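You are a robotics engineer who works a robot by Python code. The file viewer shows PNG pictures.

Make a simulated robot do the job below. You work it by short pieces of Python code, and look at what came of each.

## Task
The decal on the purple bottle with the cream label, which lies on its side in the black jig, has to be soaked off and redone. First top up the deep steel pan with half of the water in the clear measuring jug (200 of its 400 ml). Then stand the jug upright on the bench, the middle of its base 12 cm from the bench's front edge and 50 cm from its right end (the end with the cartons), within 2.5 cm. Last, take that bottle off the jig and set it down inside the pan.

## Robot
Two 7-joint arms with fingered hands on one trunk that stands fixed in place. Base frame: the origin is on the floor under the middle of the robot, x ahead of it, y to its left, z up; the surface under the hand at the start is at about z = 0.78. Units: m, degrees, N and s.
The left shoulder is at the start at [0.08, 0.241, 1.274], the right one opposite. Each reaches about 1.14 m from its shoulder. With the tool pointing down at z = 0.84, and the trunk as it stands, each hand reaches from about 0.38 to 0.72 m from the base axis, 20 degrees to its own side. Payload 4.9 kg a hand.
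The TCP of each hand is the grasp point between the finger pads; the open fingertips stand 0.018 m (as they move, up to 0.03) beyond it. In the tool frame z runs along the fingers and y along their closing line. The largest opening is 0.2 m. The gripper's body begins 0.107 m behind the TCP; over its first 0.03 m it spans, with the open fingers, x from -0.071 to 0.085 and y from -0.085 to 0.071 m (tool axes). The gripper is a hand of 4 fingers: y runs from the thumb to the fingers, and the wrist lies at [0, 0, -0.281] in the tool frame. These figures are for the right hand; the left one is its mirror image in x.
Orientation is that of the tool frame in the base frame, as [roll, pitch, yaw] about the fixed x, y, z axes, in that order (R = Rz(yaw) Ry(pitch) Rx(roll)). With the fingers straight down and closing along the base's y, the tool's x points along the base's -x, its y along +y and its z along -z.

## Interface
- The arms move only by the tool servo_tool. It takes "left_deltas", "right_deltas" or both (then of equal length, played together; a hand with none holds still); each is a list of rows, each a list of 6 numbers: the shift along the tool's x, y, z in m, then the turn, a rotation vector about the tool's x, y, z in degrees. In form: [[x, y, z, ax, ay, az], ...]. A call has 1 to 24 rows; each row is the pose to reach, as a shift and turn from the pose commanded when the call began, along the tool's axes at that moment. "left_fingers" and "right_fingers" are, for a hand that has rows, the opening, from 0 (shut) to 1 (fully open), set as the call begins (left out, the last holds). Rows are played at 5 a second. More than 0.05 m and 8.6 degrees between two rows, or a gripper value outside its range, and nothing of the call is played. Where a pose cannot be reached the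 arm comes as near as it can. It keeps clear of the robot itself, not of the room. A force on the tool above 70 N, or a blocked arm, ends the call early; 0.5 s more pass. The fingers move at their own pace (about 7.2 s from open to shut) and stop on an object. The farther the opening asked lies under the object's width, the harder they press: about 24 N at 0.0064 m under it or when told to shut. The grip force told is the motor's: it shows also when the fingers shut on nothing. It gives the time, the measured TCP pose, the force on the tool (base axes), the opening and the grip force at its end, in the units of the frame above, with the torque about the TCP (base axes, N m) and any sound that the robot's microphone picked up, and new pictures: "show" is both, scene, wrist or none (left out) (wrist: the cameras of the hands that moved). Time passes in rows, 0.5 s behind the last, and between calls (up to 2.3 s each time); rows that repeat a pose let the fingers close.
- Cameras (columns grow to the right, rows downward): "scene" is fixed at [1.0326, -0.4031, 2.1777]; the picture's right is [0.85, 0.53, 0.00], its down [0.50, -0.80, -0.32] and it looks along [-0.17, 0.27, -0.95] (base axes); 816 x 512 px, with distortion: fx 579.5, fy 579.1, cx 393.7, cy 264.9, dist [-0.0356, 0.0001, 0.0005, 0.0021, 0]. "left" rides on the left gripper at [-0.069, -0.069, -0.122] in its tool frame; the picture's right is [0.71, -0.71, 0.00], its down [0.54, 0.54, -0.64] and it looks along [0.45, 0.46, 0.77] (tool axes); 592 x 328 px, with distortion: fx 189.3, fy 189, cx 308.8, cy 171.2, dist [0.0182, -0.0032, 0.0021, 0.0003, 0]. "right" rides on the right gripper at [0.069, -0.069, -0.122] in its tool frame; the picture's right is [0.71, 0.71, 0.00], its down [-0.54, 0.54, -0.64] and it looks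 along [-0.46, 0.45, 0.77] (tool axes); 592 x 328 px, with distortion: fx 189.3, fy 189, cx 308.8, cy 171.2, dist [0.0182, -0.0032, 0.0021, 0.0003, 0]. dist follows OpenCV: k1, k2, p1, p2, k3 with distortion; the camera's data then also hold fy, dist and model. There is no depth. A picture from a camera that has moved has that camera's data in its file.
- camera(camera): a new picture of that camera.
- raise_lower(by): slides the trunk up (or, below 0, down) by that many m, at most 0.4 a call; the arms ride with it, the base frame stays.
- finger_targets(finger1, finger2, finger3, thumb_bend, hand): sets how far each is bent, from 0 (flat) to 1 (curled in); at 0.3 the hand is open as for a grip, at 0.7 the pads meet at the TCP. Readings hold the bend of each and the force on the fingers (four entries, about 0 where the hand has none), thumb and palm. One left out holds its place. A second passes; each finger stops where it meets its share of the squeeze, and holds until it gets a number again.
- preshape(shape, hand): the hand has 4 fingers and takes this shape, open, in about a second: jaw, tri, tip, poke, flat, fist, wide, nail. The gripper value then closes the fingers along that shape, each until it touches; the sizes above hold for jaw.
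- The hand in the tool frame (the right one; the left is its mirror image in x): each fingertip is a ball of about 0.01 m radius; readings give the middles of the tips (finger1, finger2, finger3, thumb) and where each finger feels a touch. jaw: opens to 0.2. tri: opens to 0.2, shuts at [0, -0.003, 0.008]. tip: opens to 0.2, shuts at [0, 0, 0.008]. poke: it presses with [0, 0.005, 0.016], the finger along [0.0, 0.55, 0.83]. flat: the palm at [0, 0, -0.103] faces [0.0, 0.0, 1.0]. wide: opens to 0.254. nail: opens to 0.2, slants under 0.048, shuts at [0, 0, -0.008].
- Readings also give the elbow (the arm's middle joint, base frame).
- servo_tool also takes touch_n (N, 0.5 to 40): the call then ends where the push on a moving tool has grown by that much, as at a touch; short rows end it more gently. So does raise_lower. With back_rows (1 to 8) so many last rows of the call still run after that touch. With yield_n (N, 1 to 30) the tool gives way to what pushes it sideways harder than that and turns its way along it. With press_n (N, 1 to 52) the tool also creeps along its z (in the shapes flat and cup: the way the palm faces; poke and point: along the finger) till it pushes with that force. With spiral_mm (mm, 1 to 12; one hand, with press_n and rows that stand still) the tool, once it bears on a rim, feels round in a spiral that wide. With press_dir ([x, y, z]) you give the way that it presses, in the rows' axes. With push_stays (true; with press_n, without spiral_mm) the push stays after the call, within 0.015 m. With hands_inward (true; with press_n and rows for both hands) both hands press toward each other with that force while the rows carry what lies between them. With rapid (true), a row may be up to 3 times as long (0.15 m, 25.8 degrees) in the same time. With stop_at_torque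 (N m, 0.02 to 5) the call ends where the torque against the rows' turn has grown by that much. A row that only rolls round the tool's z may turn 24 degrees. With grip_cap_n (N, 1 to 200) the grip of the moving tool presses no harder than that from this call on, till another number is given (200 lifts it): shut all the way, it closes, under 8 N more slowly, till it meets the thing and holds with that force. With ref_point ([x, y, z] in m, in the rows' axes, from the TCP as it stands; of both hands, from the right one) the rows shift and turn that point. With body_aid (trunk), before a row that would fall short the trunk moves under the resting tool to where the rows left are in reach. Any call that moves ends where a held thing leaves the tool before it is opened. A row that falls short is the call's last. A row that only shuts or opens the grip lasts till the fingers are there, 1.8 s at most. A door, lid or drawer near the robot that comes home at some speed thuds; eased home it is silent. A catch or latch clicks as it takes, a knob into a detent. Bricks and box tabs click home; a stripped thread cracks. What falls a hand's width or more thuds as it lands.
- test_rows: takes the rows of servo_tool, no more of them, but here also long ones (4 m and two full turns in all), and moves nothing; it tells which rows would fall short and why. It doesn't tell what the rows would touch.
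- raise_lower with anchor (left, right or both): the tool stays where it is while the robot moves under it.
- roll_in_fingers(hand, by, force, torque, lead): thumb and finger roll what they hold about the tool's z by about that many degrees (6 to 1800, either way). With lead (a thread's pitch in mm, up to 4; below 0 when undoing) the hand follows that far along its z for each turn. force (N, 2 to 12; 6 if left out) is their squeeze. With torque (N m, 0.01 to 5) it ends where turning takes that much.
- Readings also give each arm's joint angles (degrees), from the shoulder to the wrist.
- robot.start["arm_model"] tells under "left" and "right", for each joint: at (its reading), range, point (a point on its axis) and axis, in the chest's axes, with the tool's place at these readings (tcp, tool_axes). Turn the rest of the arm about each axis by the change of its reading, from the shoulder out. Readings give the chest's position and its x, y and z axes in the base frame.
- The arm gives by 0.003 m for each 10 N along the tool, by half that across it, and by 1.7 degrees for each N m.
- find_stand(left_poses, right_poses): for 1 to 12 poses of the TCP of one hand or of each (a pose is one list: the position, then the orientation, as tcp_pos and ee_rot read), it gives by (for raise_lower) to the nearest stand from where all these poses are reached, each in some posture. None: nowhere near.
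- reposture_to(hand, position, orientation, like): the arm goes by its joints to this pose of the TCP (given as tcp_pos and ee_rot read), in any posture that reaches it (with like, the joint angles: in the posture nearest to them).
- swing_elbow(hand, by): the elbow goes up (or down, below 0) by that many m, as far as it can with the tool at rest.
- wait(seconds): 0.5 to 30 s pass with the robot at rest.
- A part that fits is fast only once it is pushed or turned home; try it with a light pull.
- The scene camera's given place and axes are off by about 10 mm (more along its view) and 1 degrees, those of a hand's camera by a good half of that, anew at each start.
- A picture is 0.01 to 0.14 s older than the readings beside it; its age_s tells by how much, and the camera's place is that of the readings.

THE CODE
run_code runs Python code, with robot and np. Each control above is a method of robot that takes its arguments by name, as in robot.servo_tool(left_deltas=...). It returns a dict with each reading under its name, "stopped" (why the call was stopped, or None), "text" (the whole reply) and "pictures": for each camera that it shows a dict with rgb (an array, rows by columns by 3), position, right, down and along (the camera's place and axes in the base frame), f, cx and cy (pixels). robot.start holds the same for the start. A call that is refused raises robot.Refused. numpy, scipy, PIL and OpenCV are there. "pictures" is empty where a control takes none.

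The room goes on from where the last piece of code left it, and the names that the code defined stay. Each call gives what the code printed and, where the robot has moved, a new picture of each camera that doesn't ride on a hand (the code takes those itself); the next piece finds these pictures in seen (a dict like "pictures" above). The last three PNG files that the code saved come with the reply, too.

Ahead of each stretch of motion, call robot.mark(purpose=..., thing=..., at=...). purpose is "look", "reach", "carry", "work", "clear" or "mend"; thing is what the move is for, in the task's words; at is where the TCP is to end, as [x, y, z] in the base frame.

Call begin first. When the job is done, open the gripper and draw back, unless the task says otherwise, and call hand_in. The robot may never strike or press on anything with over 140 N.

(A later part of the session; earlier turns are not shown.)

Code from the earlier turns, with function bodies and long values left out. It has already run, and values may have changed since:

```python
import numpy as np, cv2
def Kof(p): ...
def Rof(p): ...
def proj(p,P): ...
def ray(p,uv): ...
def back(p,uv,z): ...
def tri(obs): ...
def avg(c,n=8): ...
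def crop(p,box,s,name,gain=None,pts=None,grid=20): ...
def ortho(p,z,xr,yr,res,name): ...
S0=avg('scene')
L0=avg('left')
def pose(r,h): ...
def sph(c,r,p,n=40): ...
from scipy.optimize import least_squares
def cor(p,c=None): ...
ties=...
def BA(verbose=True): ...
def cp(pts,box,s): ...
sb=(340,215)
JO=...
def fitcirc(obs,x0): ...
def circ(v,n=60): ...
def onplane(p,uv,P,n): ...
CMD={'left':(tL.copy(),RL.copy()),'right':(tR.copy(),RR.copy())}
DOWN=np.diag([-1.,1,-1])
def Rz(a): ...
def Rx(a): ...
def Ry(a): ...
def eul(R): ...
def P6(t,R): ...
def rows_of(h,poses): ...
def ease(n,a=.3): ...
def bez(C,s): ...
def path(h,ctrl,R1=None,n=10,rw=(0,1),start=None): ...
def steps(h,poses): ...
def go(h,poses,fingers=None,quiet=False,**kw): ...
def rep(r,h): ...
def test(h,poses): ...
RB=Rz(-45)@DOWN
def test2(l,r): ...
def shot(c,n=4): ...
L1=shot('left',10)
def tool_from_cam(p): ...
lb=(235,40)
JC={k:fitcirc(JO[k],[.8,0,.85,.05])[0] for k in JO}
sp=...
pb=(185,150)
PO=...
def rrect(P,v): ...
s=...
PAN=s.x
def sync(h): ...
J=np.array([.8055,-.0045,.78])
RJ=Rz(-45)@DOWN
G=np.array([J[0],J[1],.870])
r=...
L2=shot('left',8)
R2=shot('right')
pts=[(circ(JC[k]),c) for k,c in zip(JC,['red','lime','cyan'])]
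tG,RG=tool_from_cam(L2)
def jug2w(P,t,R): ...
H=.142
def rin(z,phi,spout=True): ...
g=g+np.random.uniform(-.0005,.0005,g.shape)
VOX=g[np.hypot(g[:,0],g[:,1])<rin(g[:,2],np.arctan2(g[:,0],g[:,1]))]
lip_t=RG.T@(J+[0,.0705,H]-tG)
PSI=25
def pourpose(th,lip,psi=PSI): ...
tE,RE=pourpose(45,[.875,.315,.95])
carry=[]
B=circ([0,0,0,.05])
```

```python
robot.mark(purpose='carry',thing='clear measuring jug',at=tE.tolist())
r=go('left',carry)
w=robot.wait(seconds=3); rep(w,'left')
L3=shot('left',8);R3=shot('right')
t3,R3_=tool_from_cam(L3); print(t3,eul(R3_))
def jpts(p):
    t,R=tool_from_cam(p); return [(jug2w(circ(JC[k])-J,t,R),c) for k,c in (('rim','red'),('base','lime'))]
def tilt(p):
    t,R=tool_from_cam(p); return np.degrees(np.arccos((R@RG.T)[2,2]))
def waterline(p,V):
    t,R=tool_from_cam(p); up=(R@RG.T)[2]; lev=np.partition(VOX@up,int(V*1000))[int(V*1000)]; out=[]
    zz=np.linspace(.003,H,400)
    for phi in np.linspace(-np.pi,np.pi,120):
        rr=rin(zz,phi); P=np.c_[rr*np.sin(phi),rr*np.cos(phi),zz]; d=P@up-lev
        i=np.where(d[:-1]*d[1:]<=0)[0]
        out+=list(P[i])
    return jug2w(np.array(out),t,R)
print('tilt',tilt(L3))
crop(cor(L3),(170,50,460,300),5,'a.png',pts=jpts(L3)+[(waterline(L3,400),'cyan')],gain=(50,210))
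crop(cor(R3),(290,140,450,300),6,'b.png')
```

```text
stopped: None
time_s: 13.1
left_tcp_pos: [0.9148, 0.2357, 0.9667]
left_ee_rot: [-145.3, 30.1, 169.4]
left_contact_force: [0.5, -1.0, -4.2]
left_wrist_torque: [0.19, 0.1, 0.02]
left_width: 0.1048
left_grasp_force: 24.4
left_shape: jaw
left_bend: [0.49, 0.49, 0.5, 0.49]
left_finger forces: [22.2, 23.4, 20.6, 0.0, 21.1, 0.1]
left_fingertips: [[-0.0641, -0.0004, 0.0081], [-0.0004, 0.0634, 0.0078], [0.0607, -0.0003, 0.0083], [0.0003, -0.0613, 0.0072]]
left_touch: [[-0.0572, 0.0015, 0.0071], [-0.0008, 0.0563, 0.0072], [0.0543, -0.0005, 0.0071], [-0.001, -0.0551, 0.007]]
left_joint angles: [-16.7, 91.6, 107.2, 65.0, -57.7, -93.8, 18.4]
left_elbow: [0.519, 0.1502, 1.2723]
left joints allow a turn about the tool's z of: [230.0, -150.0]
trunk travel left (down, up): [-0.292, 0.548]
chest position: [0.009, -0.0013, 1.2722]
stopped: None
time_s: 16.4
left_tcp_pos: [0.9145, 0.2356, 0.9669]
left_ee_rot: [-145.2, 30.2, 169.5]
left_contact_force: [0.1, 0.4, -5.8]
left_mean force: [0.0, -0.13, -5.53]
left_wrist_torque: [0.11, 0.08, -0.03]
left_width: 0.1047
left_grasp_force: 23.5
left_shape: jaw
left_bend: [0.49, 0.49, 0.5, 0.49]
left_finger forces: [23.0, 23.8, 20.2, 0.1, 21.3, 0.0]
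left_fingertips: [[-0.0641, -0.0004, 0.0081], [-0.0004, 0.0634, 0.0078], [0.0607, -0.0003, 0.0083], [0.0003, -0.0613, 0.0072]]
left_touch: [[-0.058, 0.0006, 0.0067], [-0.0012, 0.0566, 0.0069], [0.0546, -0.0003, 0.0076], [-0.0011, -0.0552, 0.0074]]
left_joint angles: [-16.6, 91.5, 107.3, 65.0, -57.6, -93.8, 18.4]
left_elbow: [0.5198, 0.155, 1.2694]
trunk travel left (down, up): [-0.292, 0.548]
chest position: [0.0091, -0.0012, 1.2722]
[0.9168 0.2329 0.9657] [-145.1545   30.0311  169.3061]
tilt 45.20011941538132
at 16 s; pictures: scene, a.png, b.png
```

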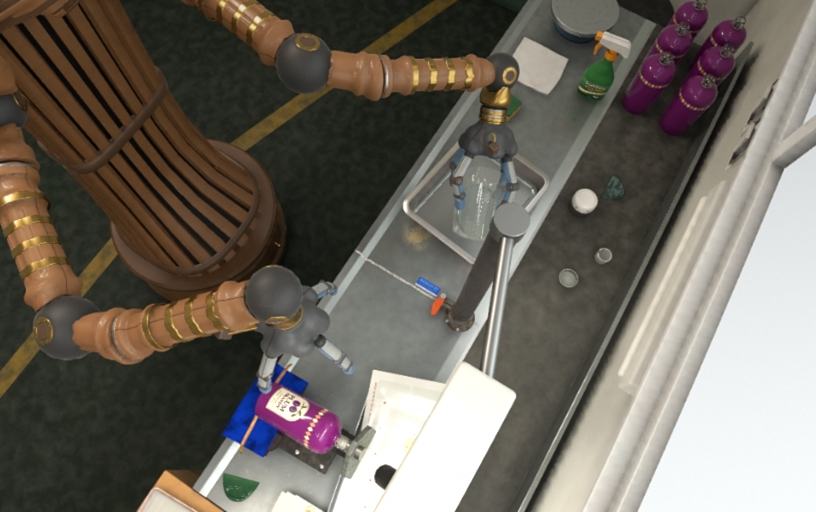

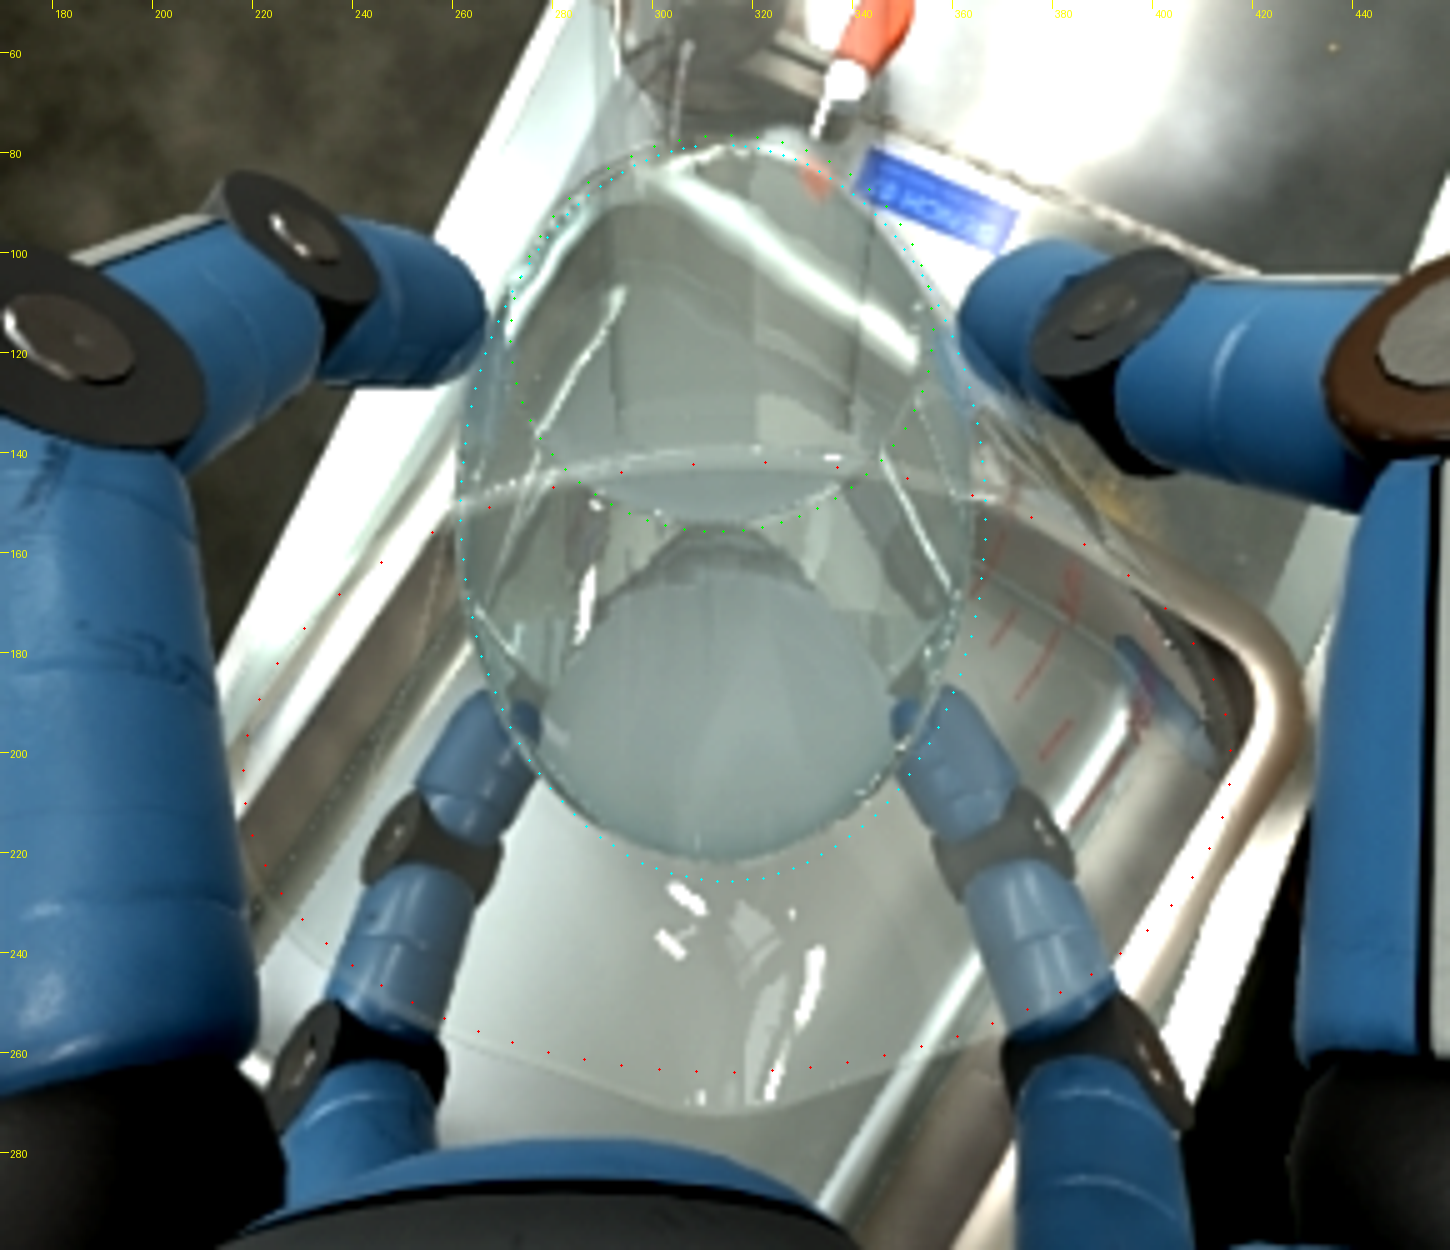

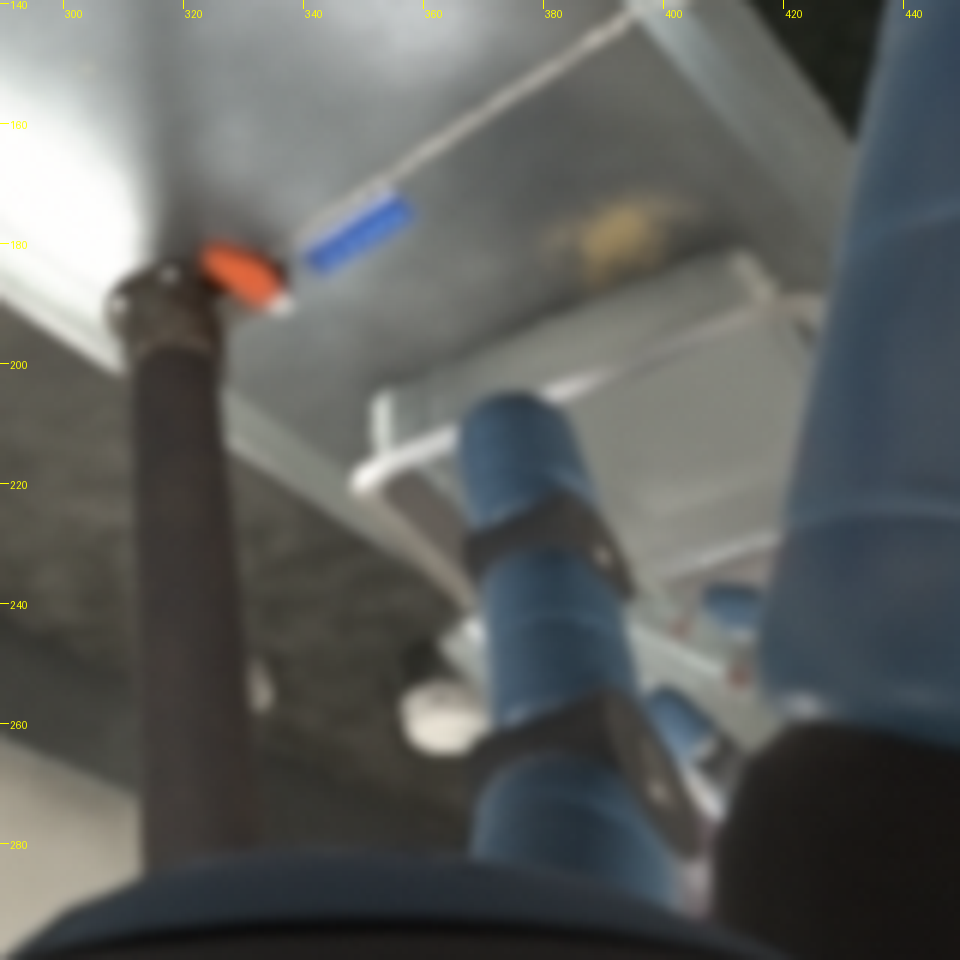

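```python
def lipz(th): return np.interp(th,[45,55,62,72],[.95,.925,.91,.895])
def pp(th): return pourpose(th,[.875,.315,lipz(th)])
ths=[46,48,50,52,53.3,54.4,55.4,56.4,57.3,58.2,59,59.6,60]
robot.mark(purpose='work',thing='clear measuring jug: pour 200 ml into the deep steel pan',at=pp(60)[0].tolist())
r=go('left',[pp(t) for t in ths],show='wrist')
Lf=dict(r['pictures']['left'],cam='left')
w=robot.wait(seconds=2); print(w['left_mean force'],w['time_s'])
L4=shot('left',4); print('tilt',tilt(Lf),tilt(L4))
crop(cor(Lf),(200,70,430,300),4,'b.png',gain=(50,210))
crop(cor(L4),(170,50,460,300),5,'a.png',pts=jpts(L4)+[(waterline(L4,400),'cyan'),(waterline(L4,300),'yellow'),(waterline(L4,200),'magenta')],gain=(50,210))
```

```text
stopped: None
time_s: 19.7
left_tcp_pos: [0.9122, 0.2422, 0.9521]
left_ee_rot: [-129.4, 37.8, 178.2]
left_contact_force: [0.6, -0.4, -4.6]
left_wrist_torque: [0.13, 0.08, 0.01]
left_width: 0.1047
left_grasp_force: 23.8
left_shape: jaw
left_bend: [0.49, 0.49, 0.5, 0.49]
left_finger forces: [22.8, 23.9, 20.2, 0.1, 21.2, 0.0]
left_fingertips: [[-0.0641, -0.0004, 0.0081], [-0.0004, 0.0634, 0.0078], [0.0607, -0.0003, 0.0083], [0.0003, -0.0613, 0.0072]]
left_touch: [[-0.0576, 0.0012, 0.0079], [-0.0016, 0.0563, 0.0071], [0.0542, 0.0012, 0.0068], [-0.0008, -0.0547, 0.0074]]
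left_joint angles: [-10.9, 89.3, 115.4, 63.3, -48.9, -98.4, 12.1]
left_elbow: [0.5264, 0.1963, 1.2496]
left joints allow a turn about the tool's z of: [220.0, -160.0]
trunk travel left (down, up): [-0.292, 0.548]
chest position: [0.0086, -0.0006, 1.274]
[-0.1, -0.04, -4.74] 22.2
tilt 60.36287781178117 60.37272333930313
at 25 s; pictures: scene, b.png, a.png
```

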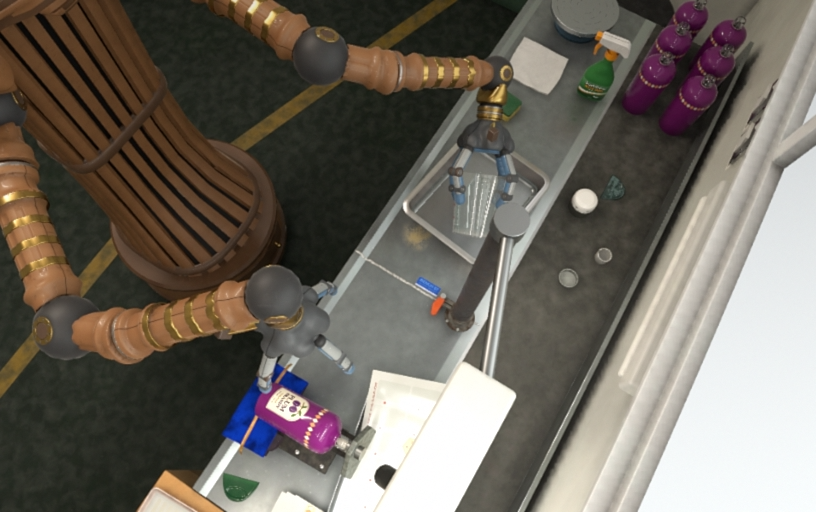

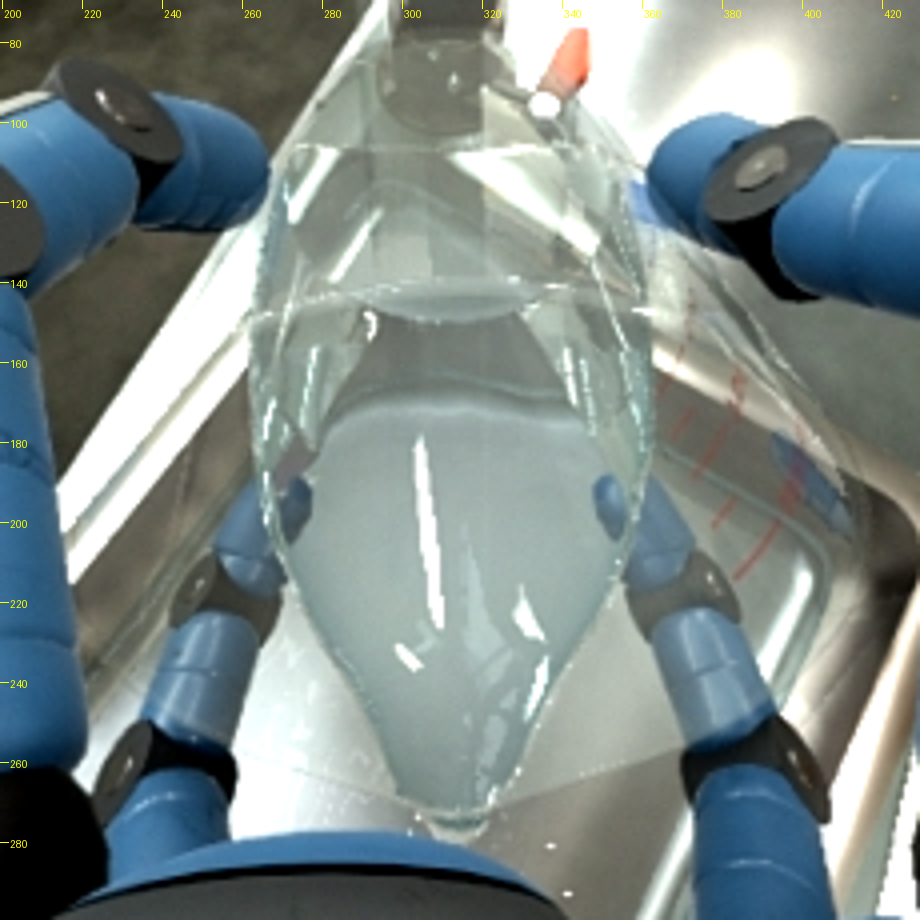

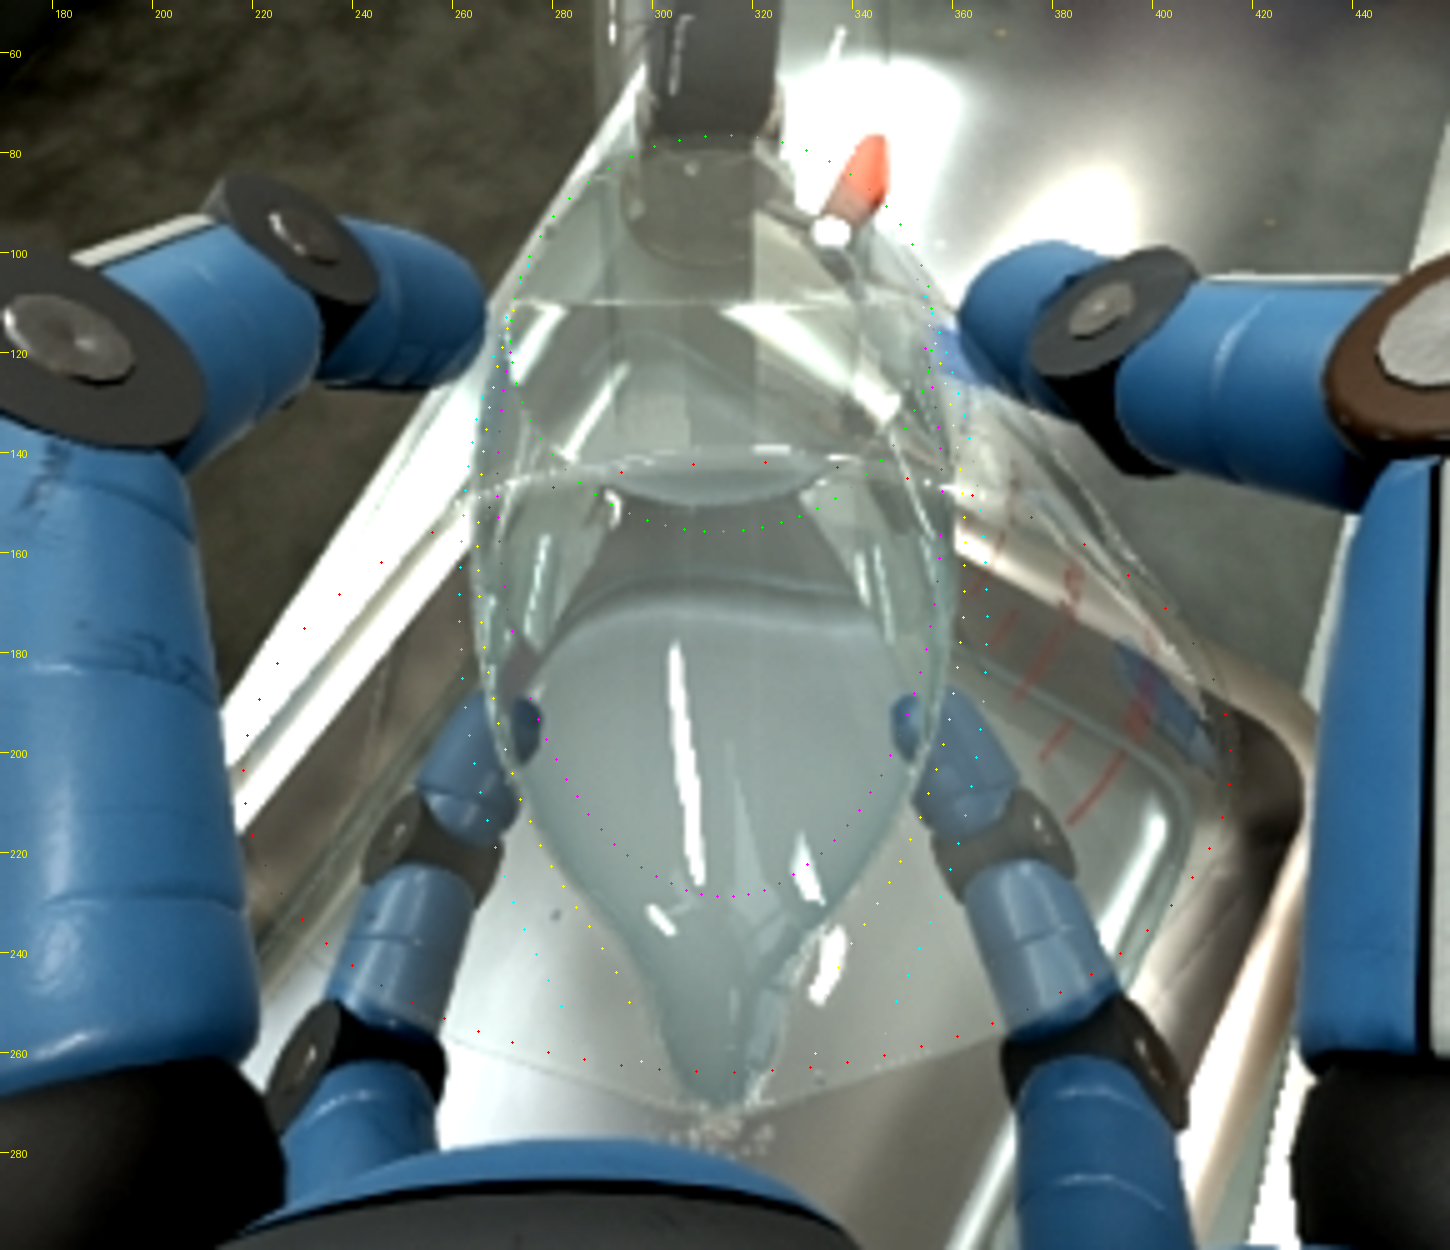

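```python
L5=shot('left',4)
ab=(170,50)
WO={'L2':(L2,cp([(940,278),(783,415),(1103,410),(940,549),(835,510),(1050,507),(830,322),(1052,315)],(0,0),3),None),
'L3':(L3,cp([(457,520),(460,450),(475,620),(510,720),(570,800),(640,848),(715,860),(790,842),(862,793),(925,700),(955,610),(972,510),(968,430)],ab,5),None),
'L4':(L4,cp([(473,560),(478,450),(480,650),(510,770),(560,862),(870,850),(915,760),(945,650),(955,550),(950,450)],ab,5),cp([(560,302),(700,301),(850,299)],ab,5))}
def volume(r0,k,z0,up,lev):
    z=np.linspace(z0,H,300); rr=r0+k*(z-z0); s=max(np.hypot(up[0],up[1]),1e-3)
    d=np.clip((lev-z*up[2])/s/rr,-1,1); A=rr**2*(np.pi-np.arccos(d)+d*np.sqrt(1-d*d))
    if s<.05:
        hh=lev/up[2]-z0; r1=r0+k*hh; return np.pi*hh*(r0*r0+r0*r1+r1*r1)/3*1e6
    return np.trapezoid(A,z)*1e6 if hasattr(np,'trapezoid') else np.trapz(A,z)*1e6
def injug(p,uv,m,lev,sag):
    t,R=tool_from_cam(p); q=cor(p); A=RG@R.T; c=A@(q['position']-t)+tG-J; d=ray(q,uv)@A.T; up=A[:,2]
    if sag:
        Q=Rx(m[5]); piv=np.array([0,0,.081]); c=Q@(c-piv)+piv-[m[6],m[7],0]; d=d@Q.T; up=Q@up
    c=c-[m[3],m[4],0]
    return c+d*((lev-c@up)/(d@up))[:,None],up
def fitw(show=True):
    keys=list(WO)
    def f(v,out=False):
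        m=v[:8]; r=list((m-[.0485,.067,.003,0,0,0,0,0])/[.002,.008,.002,.002,.002,.5,.001,.001]); Vs={}
        for i,k in enumerate(keys):
            p,wall,bot=WO[k]; lev=v[8+i]; P,up=injug(p,wall,m,lev,k!='L2')
            r+=list((np.hypot(P[:,0],P[:,1])-m[0]-m[1]*(P[:,2]-m[2]))/.0006)
            if bot is not None: r+=list((injug(p,bot,m,lev,True)[0][:,2]-m[2])/.001)
            Vs[k]=volume(m[0],m[1],m[2],up,lev)
            if k in('L2','L3'): r.append((Vs[k]-400)/4)
        return Vs if out else np.array(r)
    s=least_squares(f,[.0485,.067,.003,0,0,0,0,0]+[.053,.038]+[.015]*(len(keys)-2),x_scale=[.001,.01,.001,.001,.001,.5,.001,.001]+[.001]*len(keys))
    print(s.x,s.fun.std(),f(s.x,True)); return s.x
M=fitw()
crop(cor(L5),(170,50,460,300),5,'a.png',gain=(50,210))
```

```text
[ 0.049   0.0538 -0.0002  0.0004  0.0013 -0.3141  0.0013 -0.0006  0.0499  0.0342  0.0136] 0.8664173262797561 {'L2': np.float64(399.43000390921253), 'L3': np.float64(397.4301592287602), 'L4': np.float64(296.1192626450203)}
at 29 s; pictures: a.png
```

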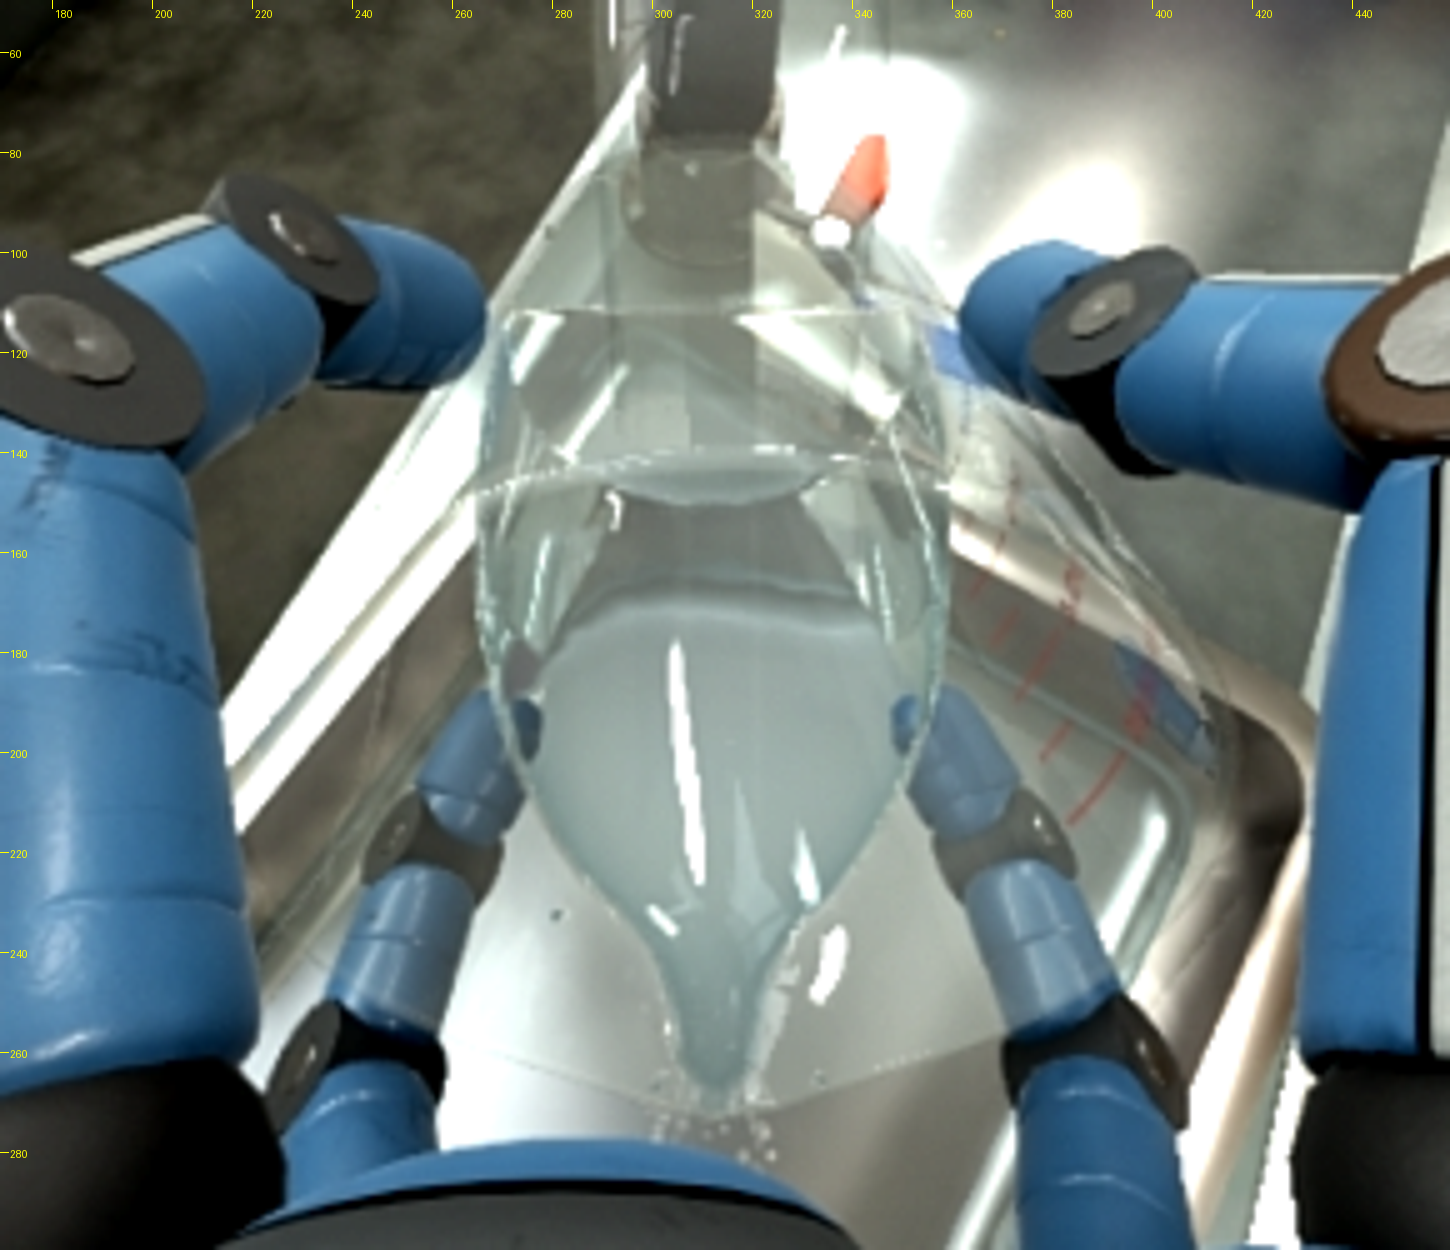

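```python
def V_from_line(p,v,u=310):
    f=lambda lev: injug(p,[(u,v)],M,lev[0],True)[0][:,2]-M[2]
    lev=least_squares(f,[.01],x_scale=.001).x[0]; up=injug(p,[(u,v)],M,lev,True)[1]
    return volume(M[0],M[1],M[2],up,lev)
L6=shot('left',1)
robot.mark(purpose='work',thing='clear measuring jug: pour 200 ml into the deep steel pan',at=pp(63.8)[0].tolist())
r=go('left',[pp(t) for t in (60.6,61.5,62.4,63.2,63.8)],quiet=True); print(r['stopped'],r['time_s'])
w=robot.wait(seconds=3); print(w['left_mean force'],w['time_s'])
L7=shot('left',2); print('tilt',tilt(L6),tilt(L7))
print('before',[(v,round(V_from_line(L6,v))) for v in (105.5,109.5,111.5,112,113,114)])
print('now',[(v,round(V_from_line(L7,v))) for v in range(118,130)])
crop(cor(L6),(260,90,370,150),8,'b.png',gain=(80,230),grid=5)
crop(cor(L7),(170,50,460,300),5,'a.png',gain=(50,210))
crop(cor(L7),(260,90,370,150),8,'c.png',gain=(80,230),grid=5)
```

```text
None 32.8
[-0.03, -0.01, -3.98] 36.1
tilt 60.378840049597926 64.010497152056
before [(105.5, 347), (109.5, 296), (111.5, 271), (112, 265), (113, 253), (114, 241)]
now [(118, 234), (119, 222), (120, 209), (121, 197), (122, 186), (123, 174), (124, 163), (125, 152), (126, 142), (127, 132), (128, 122), (129, 113)]
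at 38 s; pictures: scene, b.png, a.png, c.png
```

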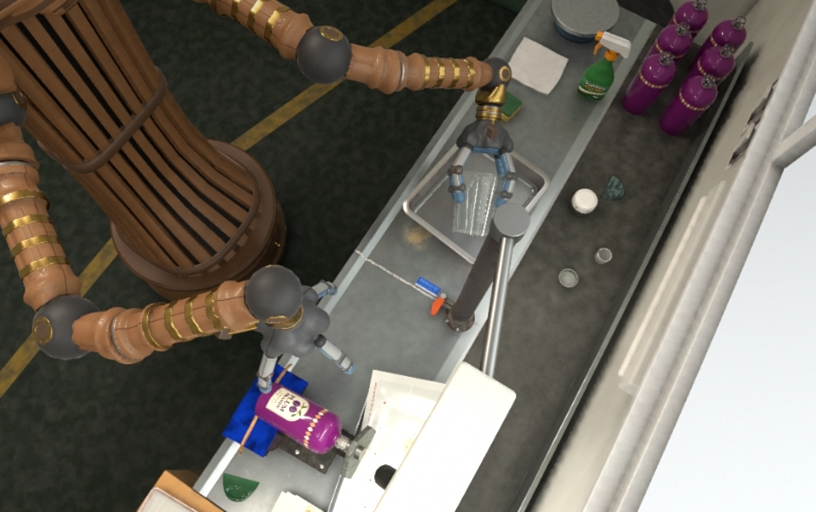

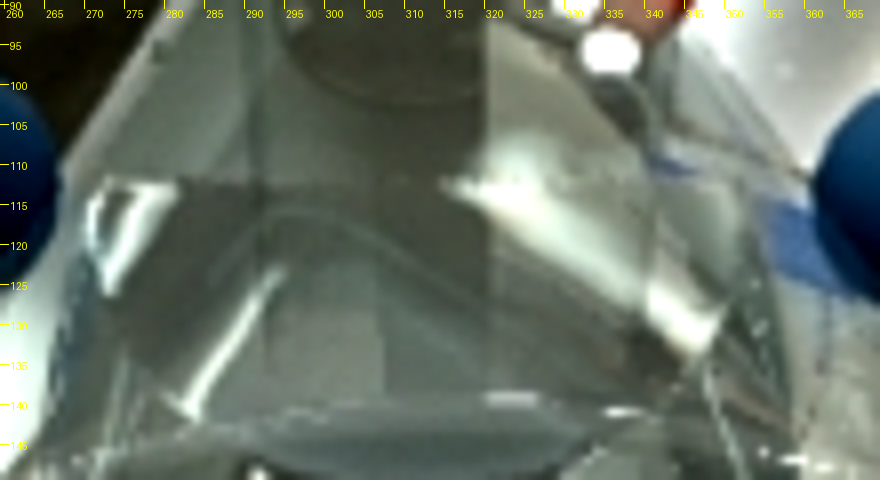

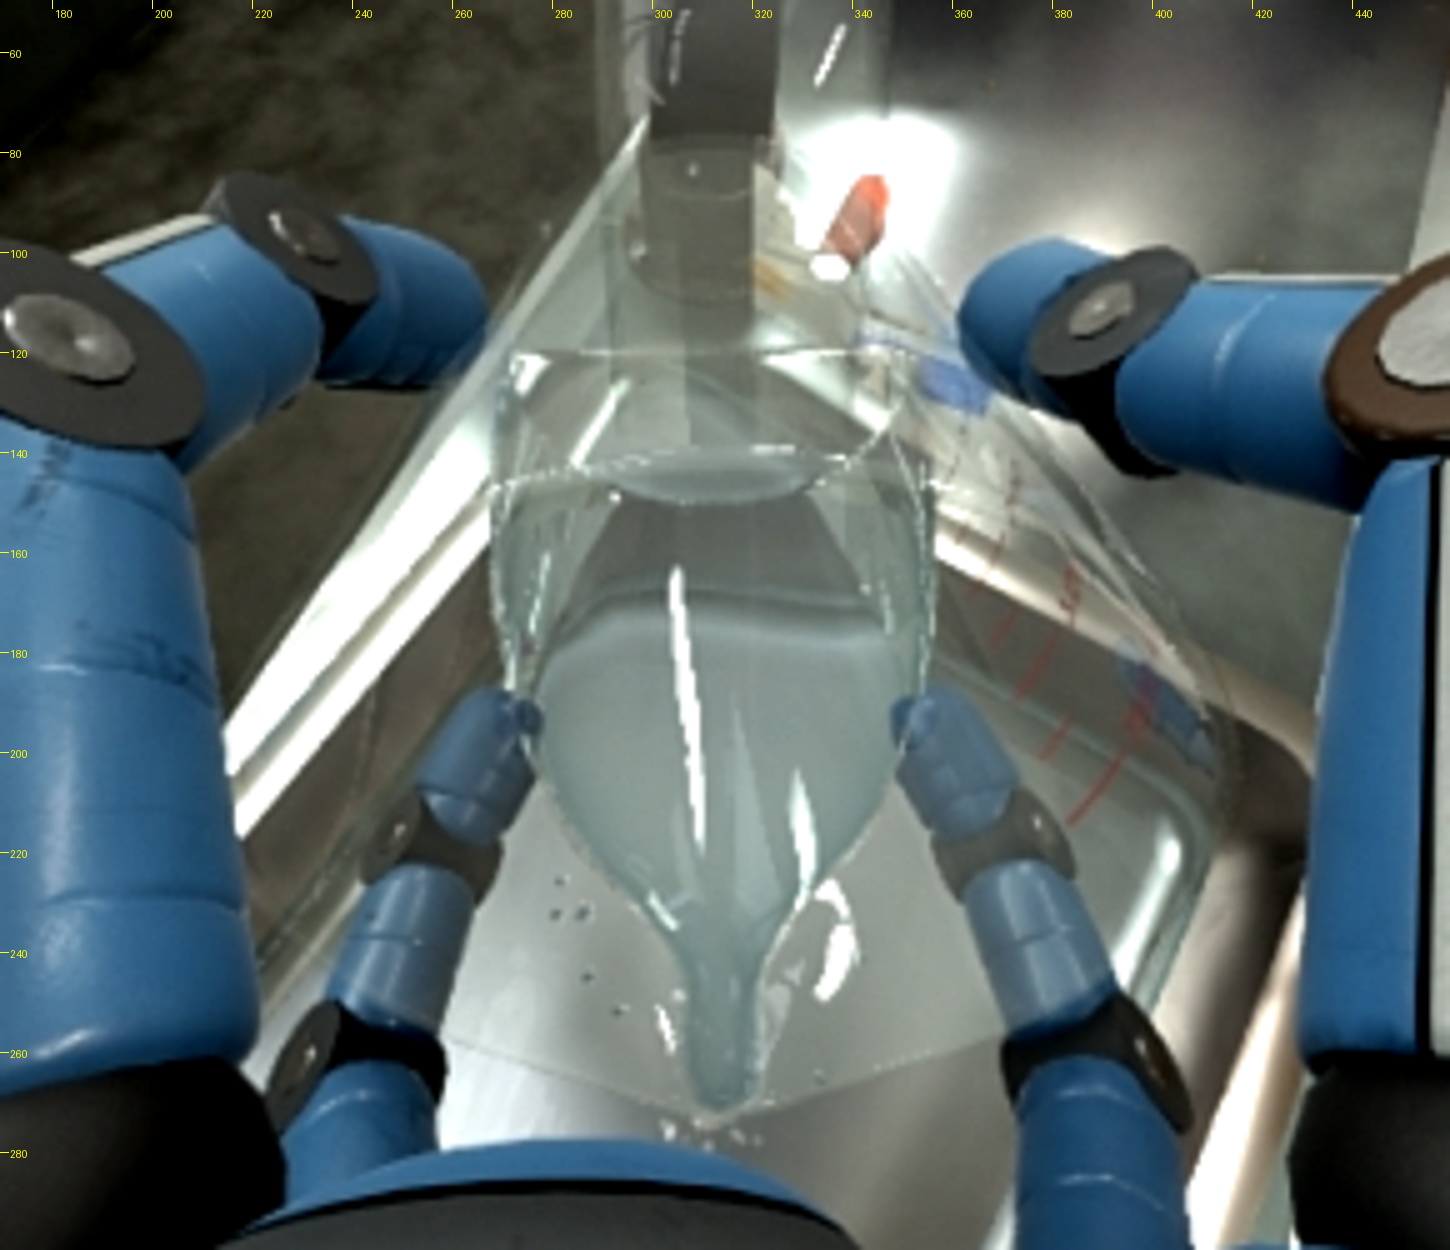

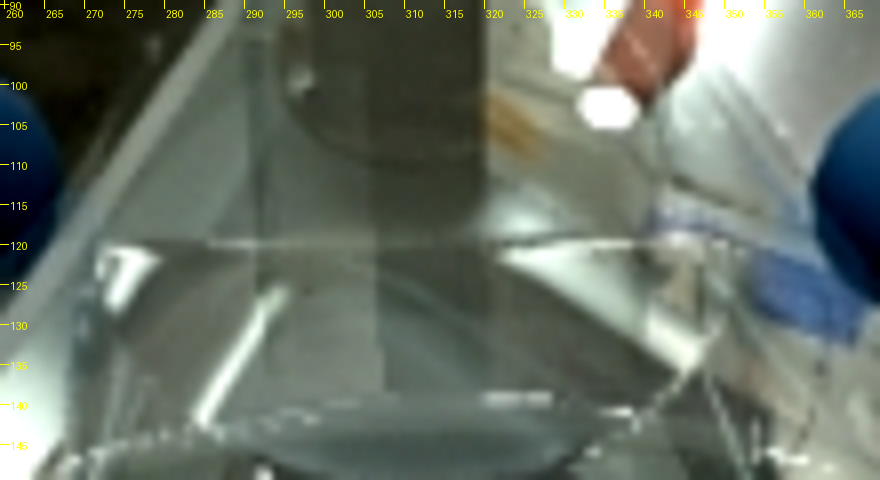

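```python
w=robot.wait(seconds=4); print(w['left_mean force'],w['time_s'])
L8=shot('left',3); print(tilt(L8))
WO['L7']=(L7,cp([(490,520),(497,420),(497,620),(530,750),(580,845),(850,845),(900,760),(928,620),(936,520),(930,430)],ab,5),cp([(600,352),(700,353),(830,351)],ab,5))
M=fitw()
print('now',[(v,round(V_from_line(L8,v))) for v in range(118,126)])
crop(cor(L8),(170,50,460,300),5,'a.png',gain=(50,210))
crop(cor(L8),(260,90,370,150),8,'c.png',gain=(80,230),grid=5)
```

```text
[0.04, 0.0, -3.72] 44.3
64.01500671196752
[ 0.0492  0.0531 -0.0001  0.0004  0.0014 -0.5026  0.0013 -0.0005  0.0497  0.0343  0.0139  0.0033] 0.8063822218457536 {'L2': np.float64(399.07092319095386), 'L3': np.float64(397.7323324000036), 'L4': np.float64(297.7588603214214), 'L7': np.float64(216.701327637473)}
now [(118, 238), (119, 226), (120, 213), (121, 201), (122, 190), (123, 178), (124, 167), (125, 156)]
at 44 s; pictures: scene, a.png, c.png
```

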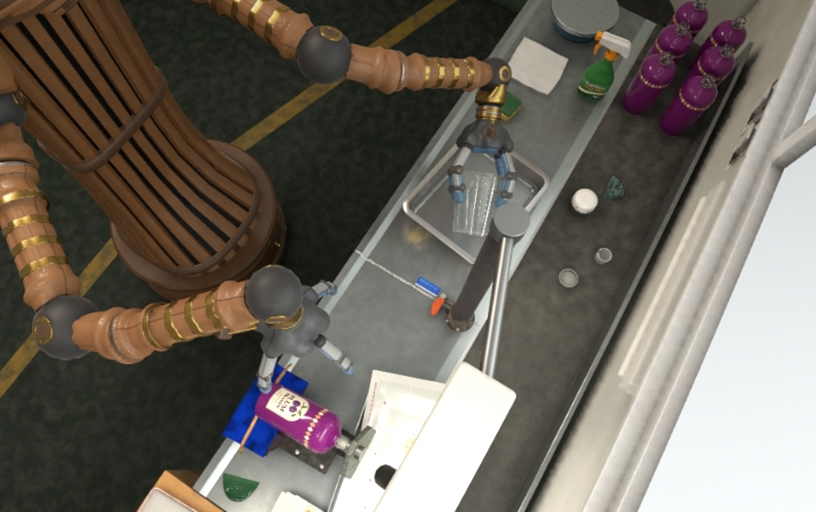

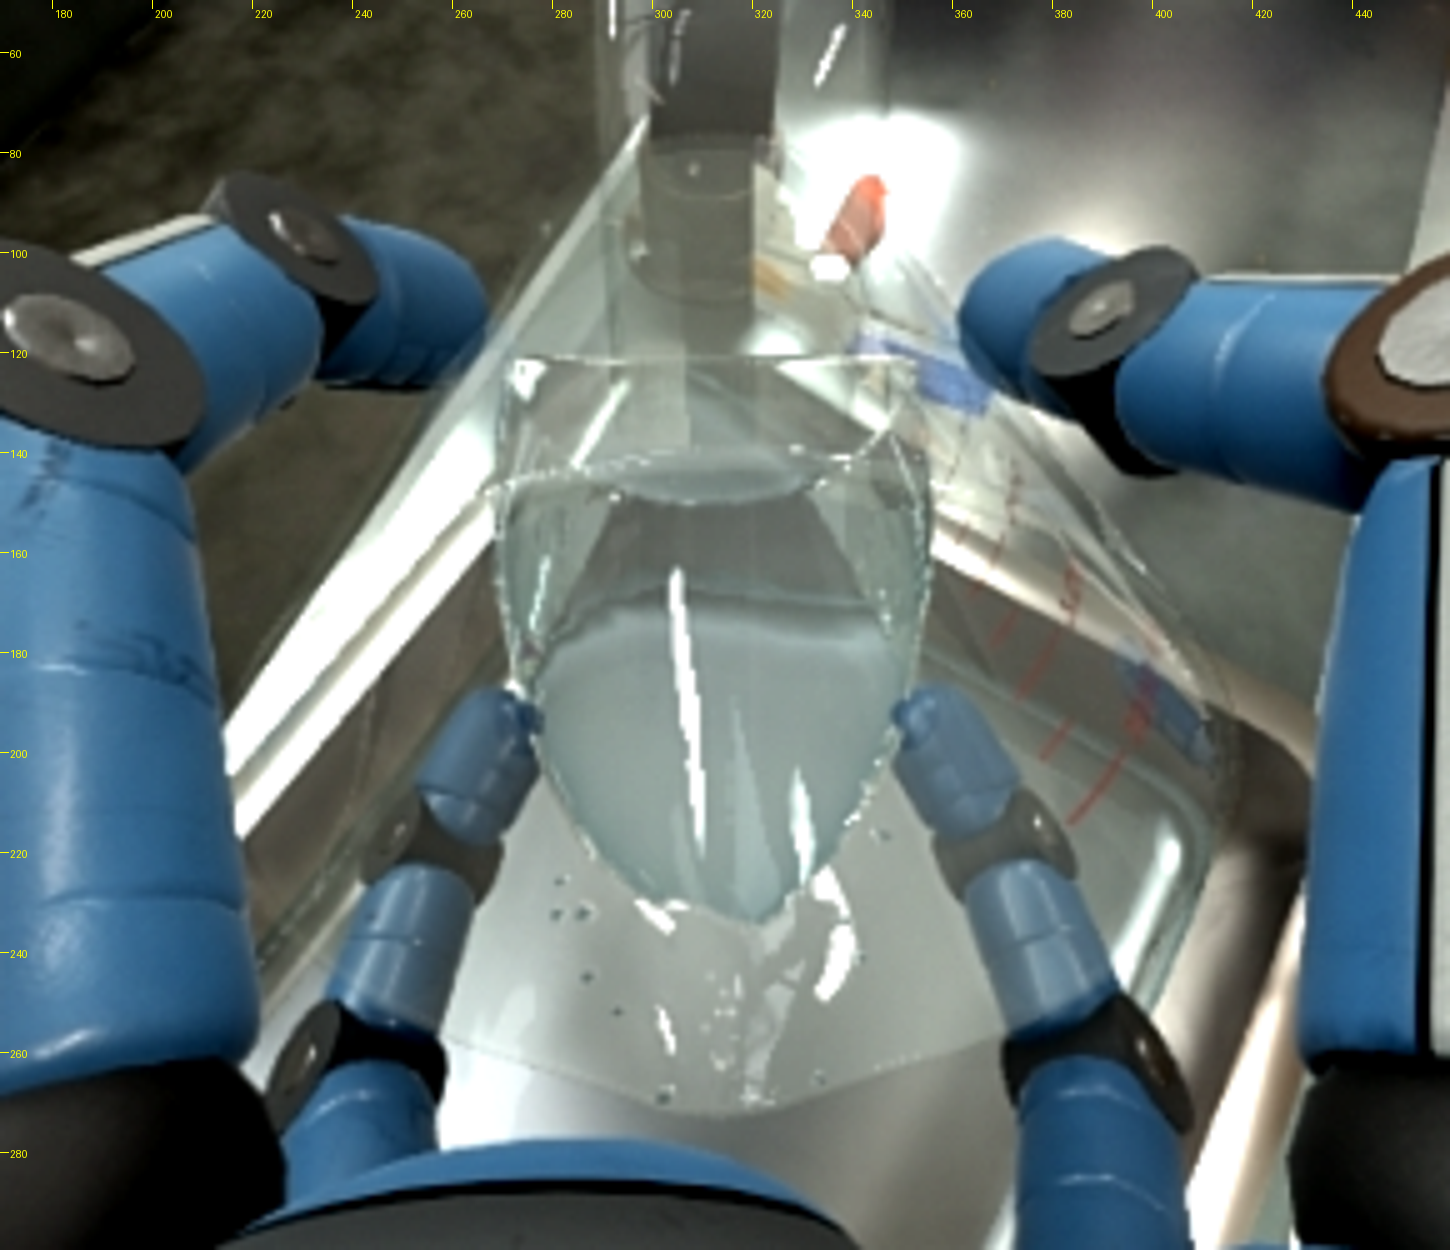

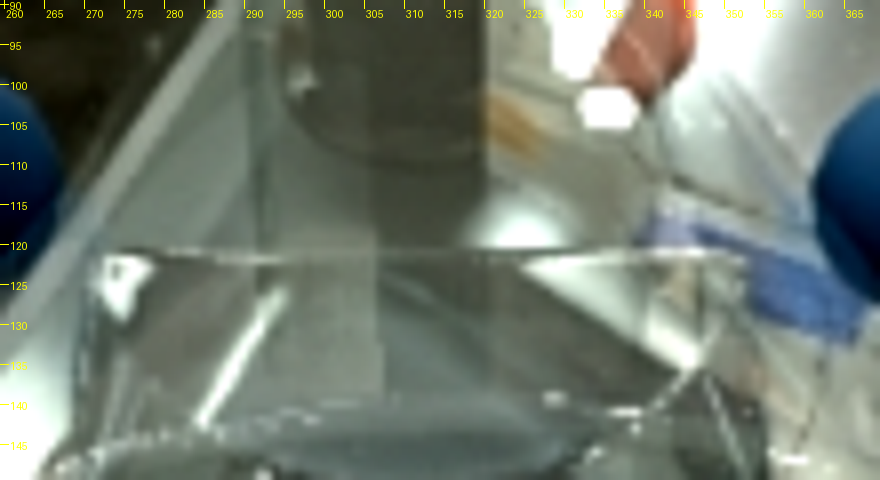

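```python
t0,R0_=CMD['left']; UP=np.array([.865,.20,.985])
unt=[]
for s_ in ease(14,.35):
    unt.append((bez([t0,t0+[0,0,.035],UP+[.02,.03,.005],UP],s_),Rz(PSI-15*s_**2)@Rx(-63.8*(1-s_))@RJ))
print(steps('left',unt),[jug2w(B,t,R)[:,2].min().round(3) for t,R in unt]); test('left',unt)
robot.mark(purpose='work',thing='clear measuring jug: end the pour and right it',at=UP.tolist())
r=go('left',unt)
PRE=(np.array([.82,-.385,1.05]),RB)
robot.mark(purpose='reach',thing='purple bottle with the cream label',at=PRE[0].tolist())
r=go('right',path('right',[(.81,-.36,1.09),PRE[0]],RB,9),fingers=0.9); print(r['left_contact_force'])
L9=shot('left',6); R4=shot('right',8); S4=shot('scene',8); print(tilt(L9))
crop(cor(L9),(230,60,400,200),6,'a.png',gain=(50,210),grid=10)
crop(cor(R4),(0,0,592,328),3,'b.png')
```

```text
(np.float64(0.00844615821838573), np.float64(6.388112578596572)) [np.float64(0.865), np.float64(0.866), np.float64(0.869), np.float64(0.872), np.float64(0.874), np.float64(0.877), np.float64(0.88), np.float64(0.882), np.float64(0.885), np.float64(0.888), np.float64(0.891), np.float64(0.894), np.float64(0.895), np.float64(0.896)]
every row is in reach
left fingertips at the last pose, as now bent (base frame): [[0.919, 0.163, 0.979], [0.903, 0.252, 0.979], [0.817, 0.235, 0.979], [0.832, 0.15, 0.979]]
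stopped: None
time_s: 47.6
left_tcp_pos: [0.8671, 0.1995, 0.9864]
left_ee_rot: [179.8, -0.1, 144.7]
left_contact_force: [0.4, 0.1, -3.6]
left_wrist_torque: [-0.04, 0.01, -0.02]
left_width: 0.1049
left_grasp_force: 23.7
left_shape: jaw
left_bend: [0.49, 0.49, 0.5, 0.49]
left_finger forces: [23.2, 22.7, 17.1, 0.1, 21.7, 0.0]
left_fingertips: [[-0.0641, -0.0004, 0.0081], [-0.0004, 0.0634, 0.0078], [0.0607, -0.0003, 0.0083], [0.0, -0.0618, 0.0085]]
left_touch: [[-0.0567, 0.0005, 0.0073], [-0.0003, 0.0557, 0.0068], [0.0537, 0.0002, 0.0068], [-0.0001, -0.0563, 0.0071]]
left_joint angles: [-32.5, 87.6, 85.7, 61.8, -85.7, -92.3, 25.6]
left_elbow: [0.4784, 0.0354, 1.2553]
left joints allow a turn about the tool's z of: [200.0, -140.0]
trunk travel left (down, up): [-0.292, 0.548]
chest position: [0.0066, -0.0008, 1.2708]
stopped: None
time_s: 50.6
right_tcp_pos: [0.8199, -0.3838, 1.0534]
right_ee_rot: [180.0, 0.0, 135.2]
right_contact_force: [0.5, -0.3, 0.1]
right_wrist_torque: [0.0, 0.03, 0.02]
right_width: 0.1777
right_grasp_force: 0.0
right_shape: jaw
right_bend: [0.34, 0.34, 0.34, 0.35]
right_finger forces: [0.0, 0.0, 0.0, 0.0, 0.0, 0.0]
right_fingertips: [[0.1004, -0.0002, 0.0075], [-0.0001, 0.1002, 0.0072], [-0.0998, -0.0002, 0.0081], [-0.0002, -0.0999, 0.0084]]
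right_joint angles: [44.4, 88.6, -79.0, 71.3, 84.9, -99.6, -19.0]
right_elbow: [0.4328, -0.5249, 1.2709]
right joints allow a turn about the tool's z of: [190.0, -150.0]
trunk travel left (down, up): [-0.292, 0.548]
chest position: [0.0083, -0.0026, 1.274]
[0.1, -0.5, -4.3]
0.38821228437620364
at 51 s; pictures: scene, a.png, b.png
```

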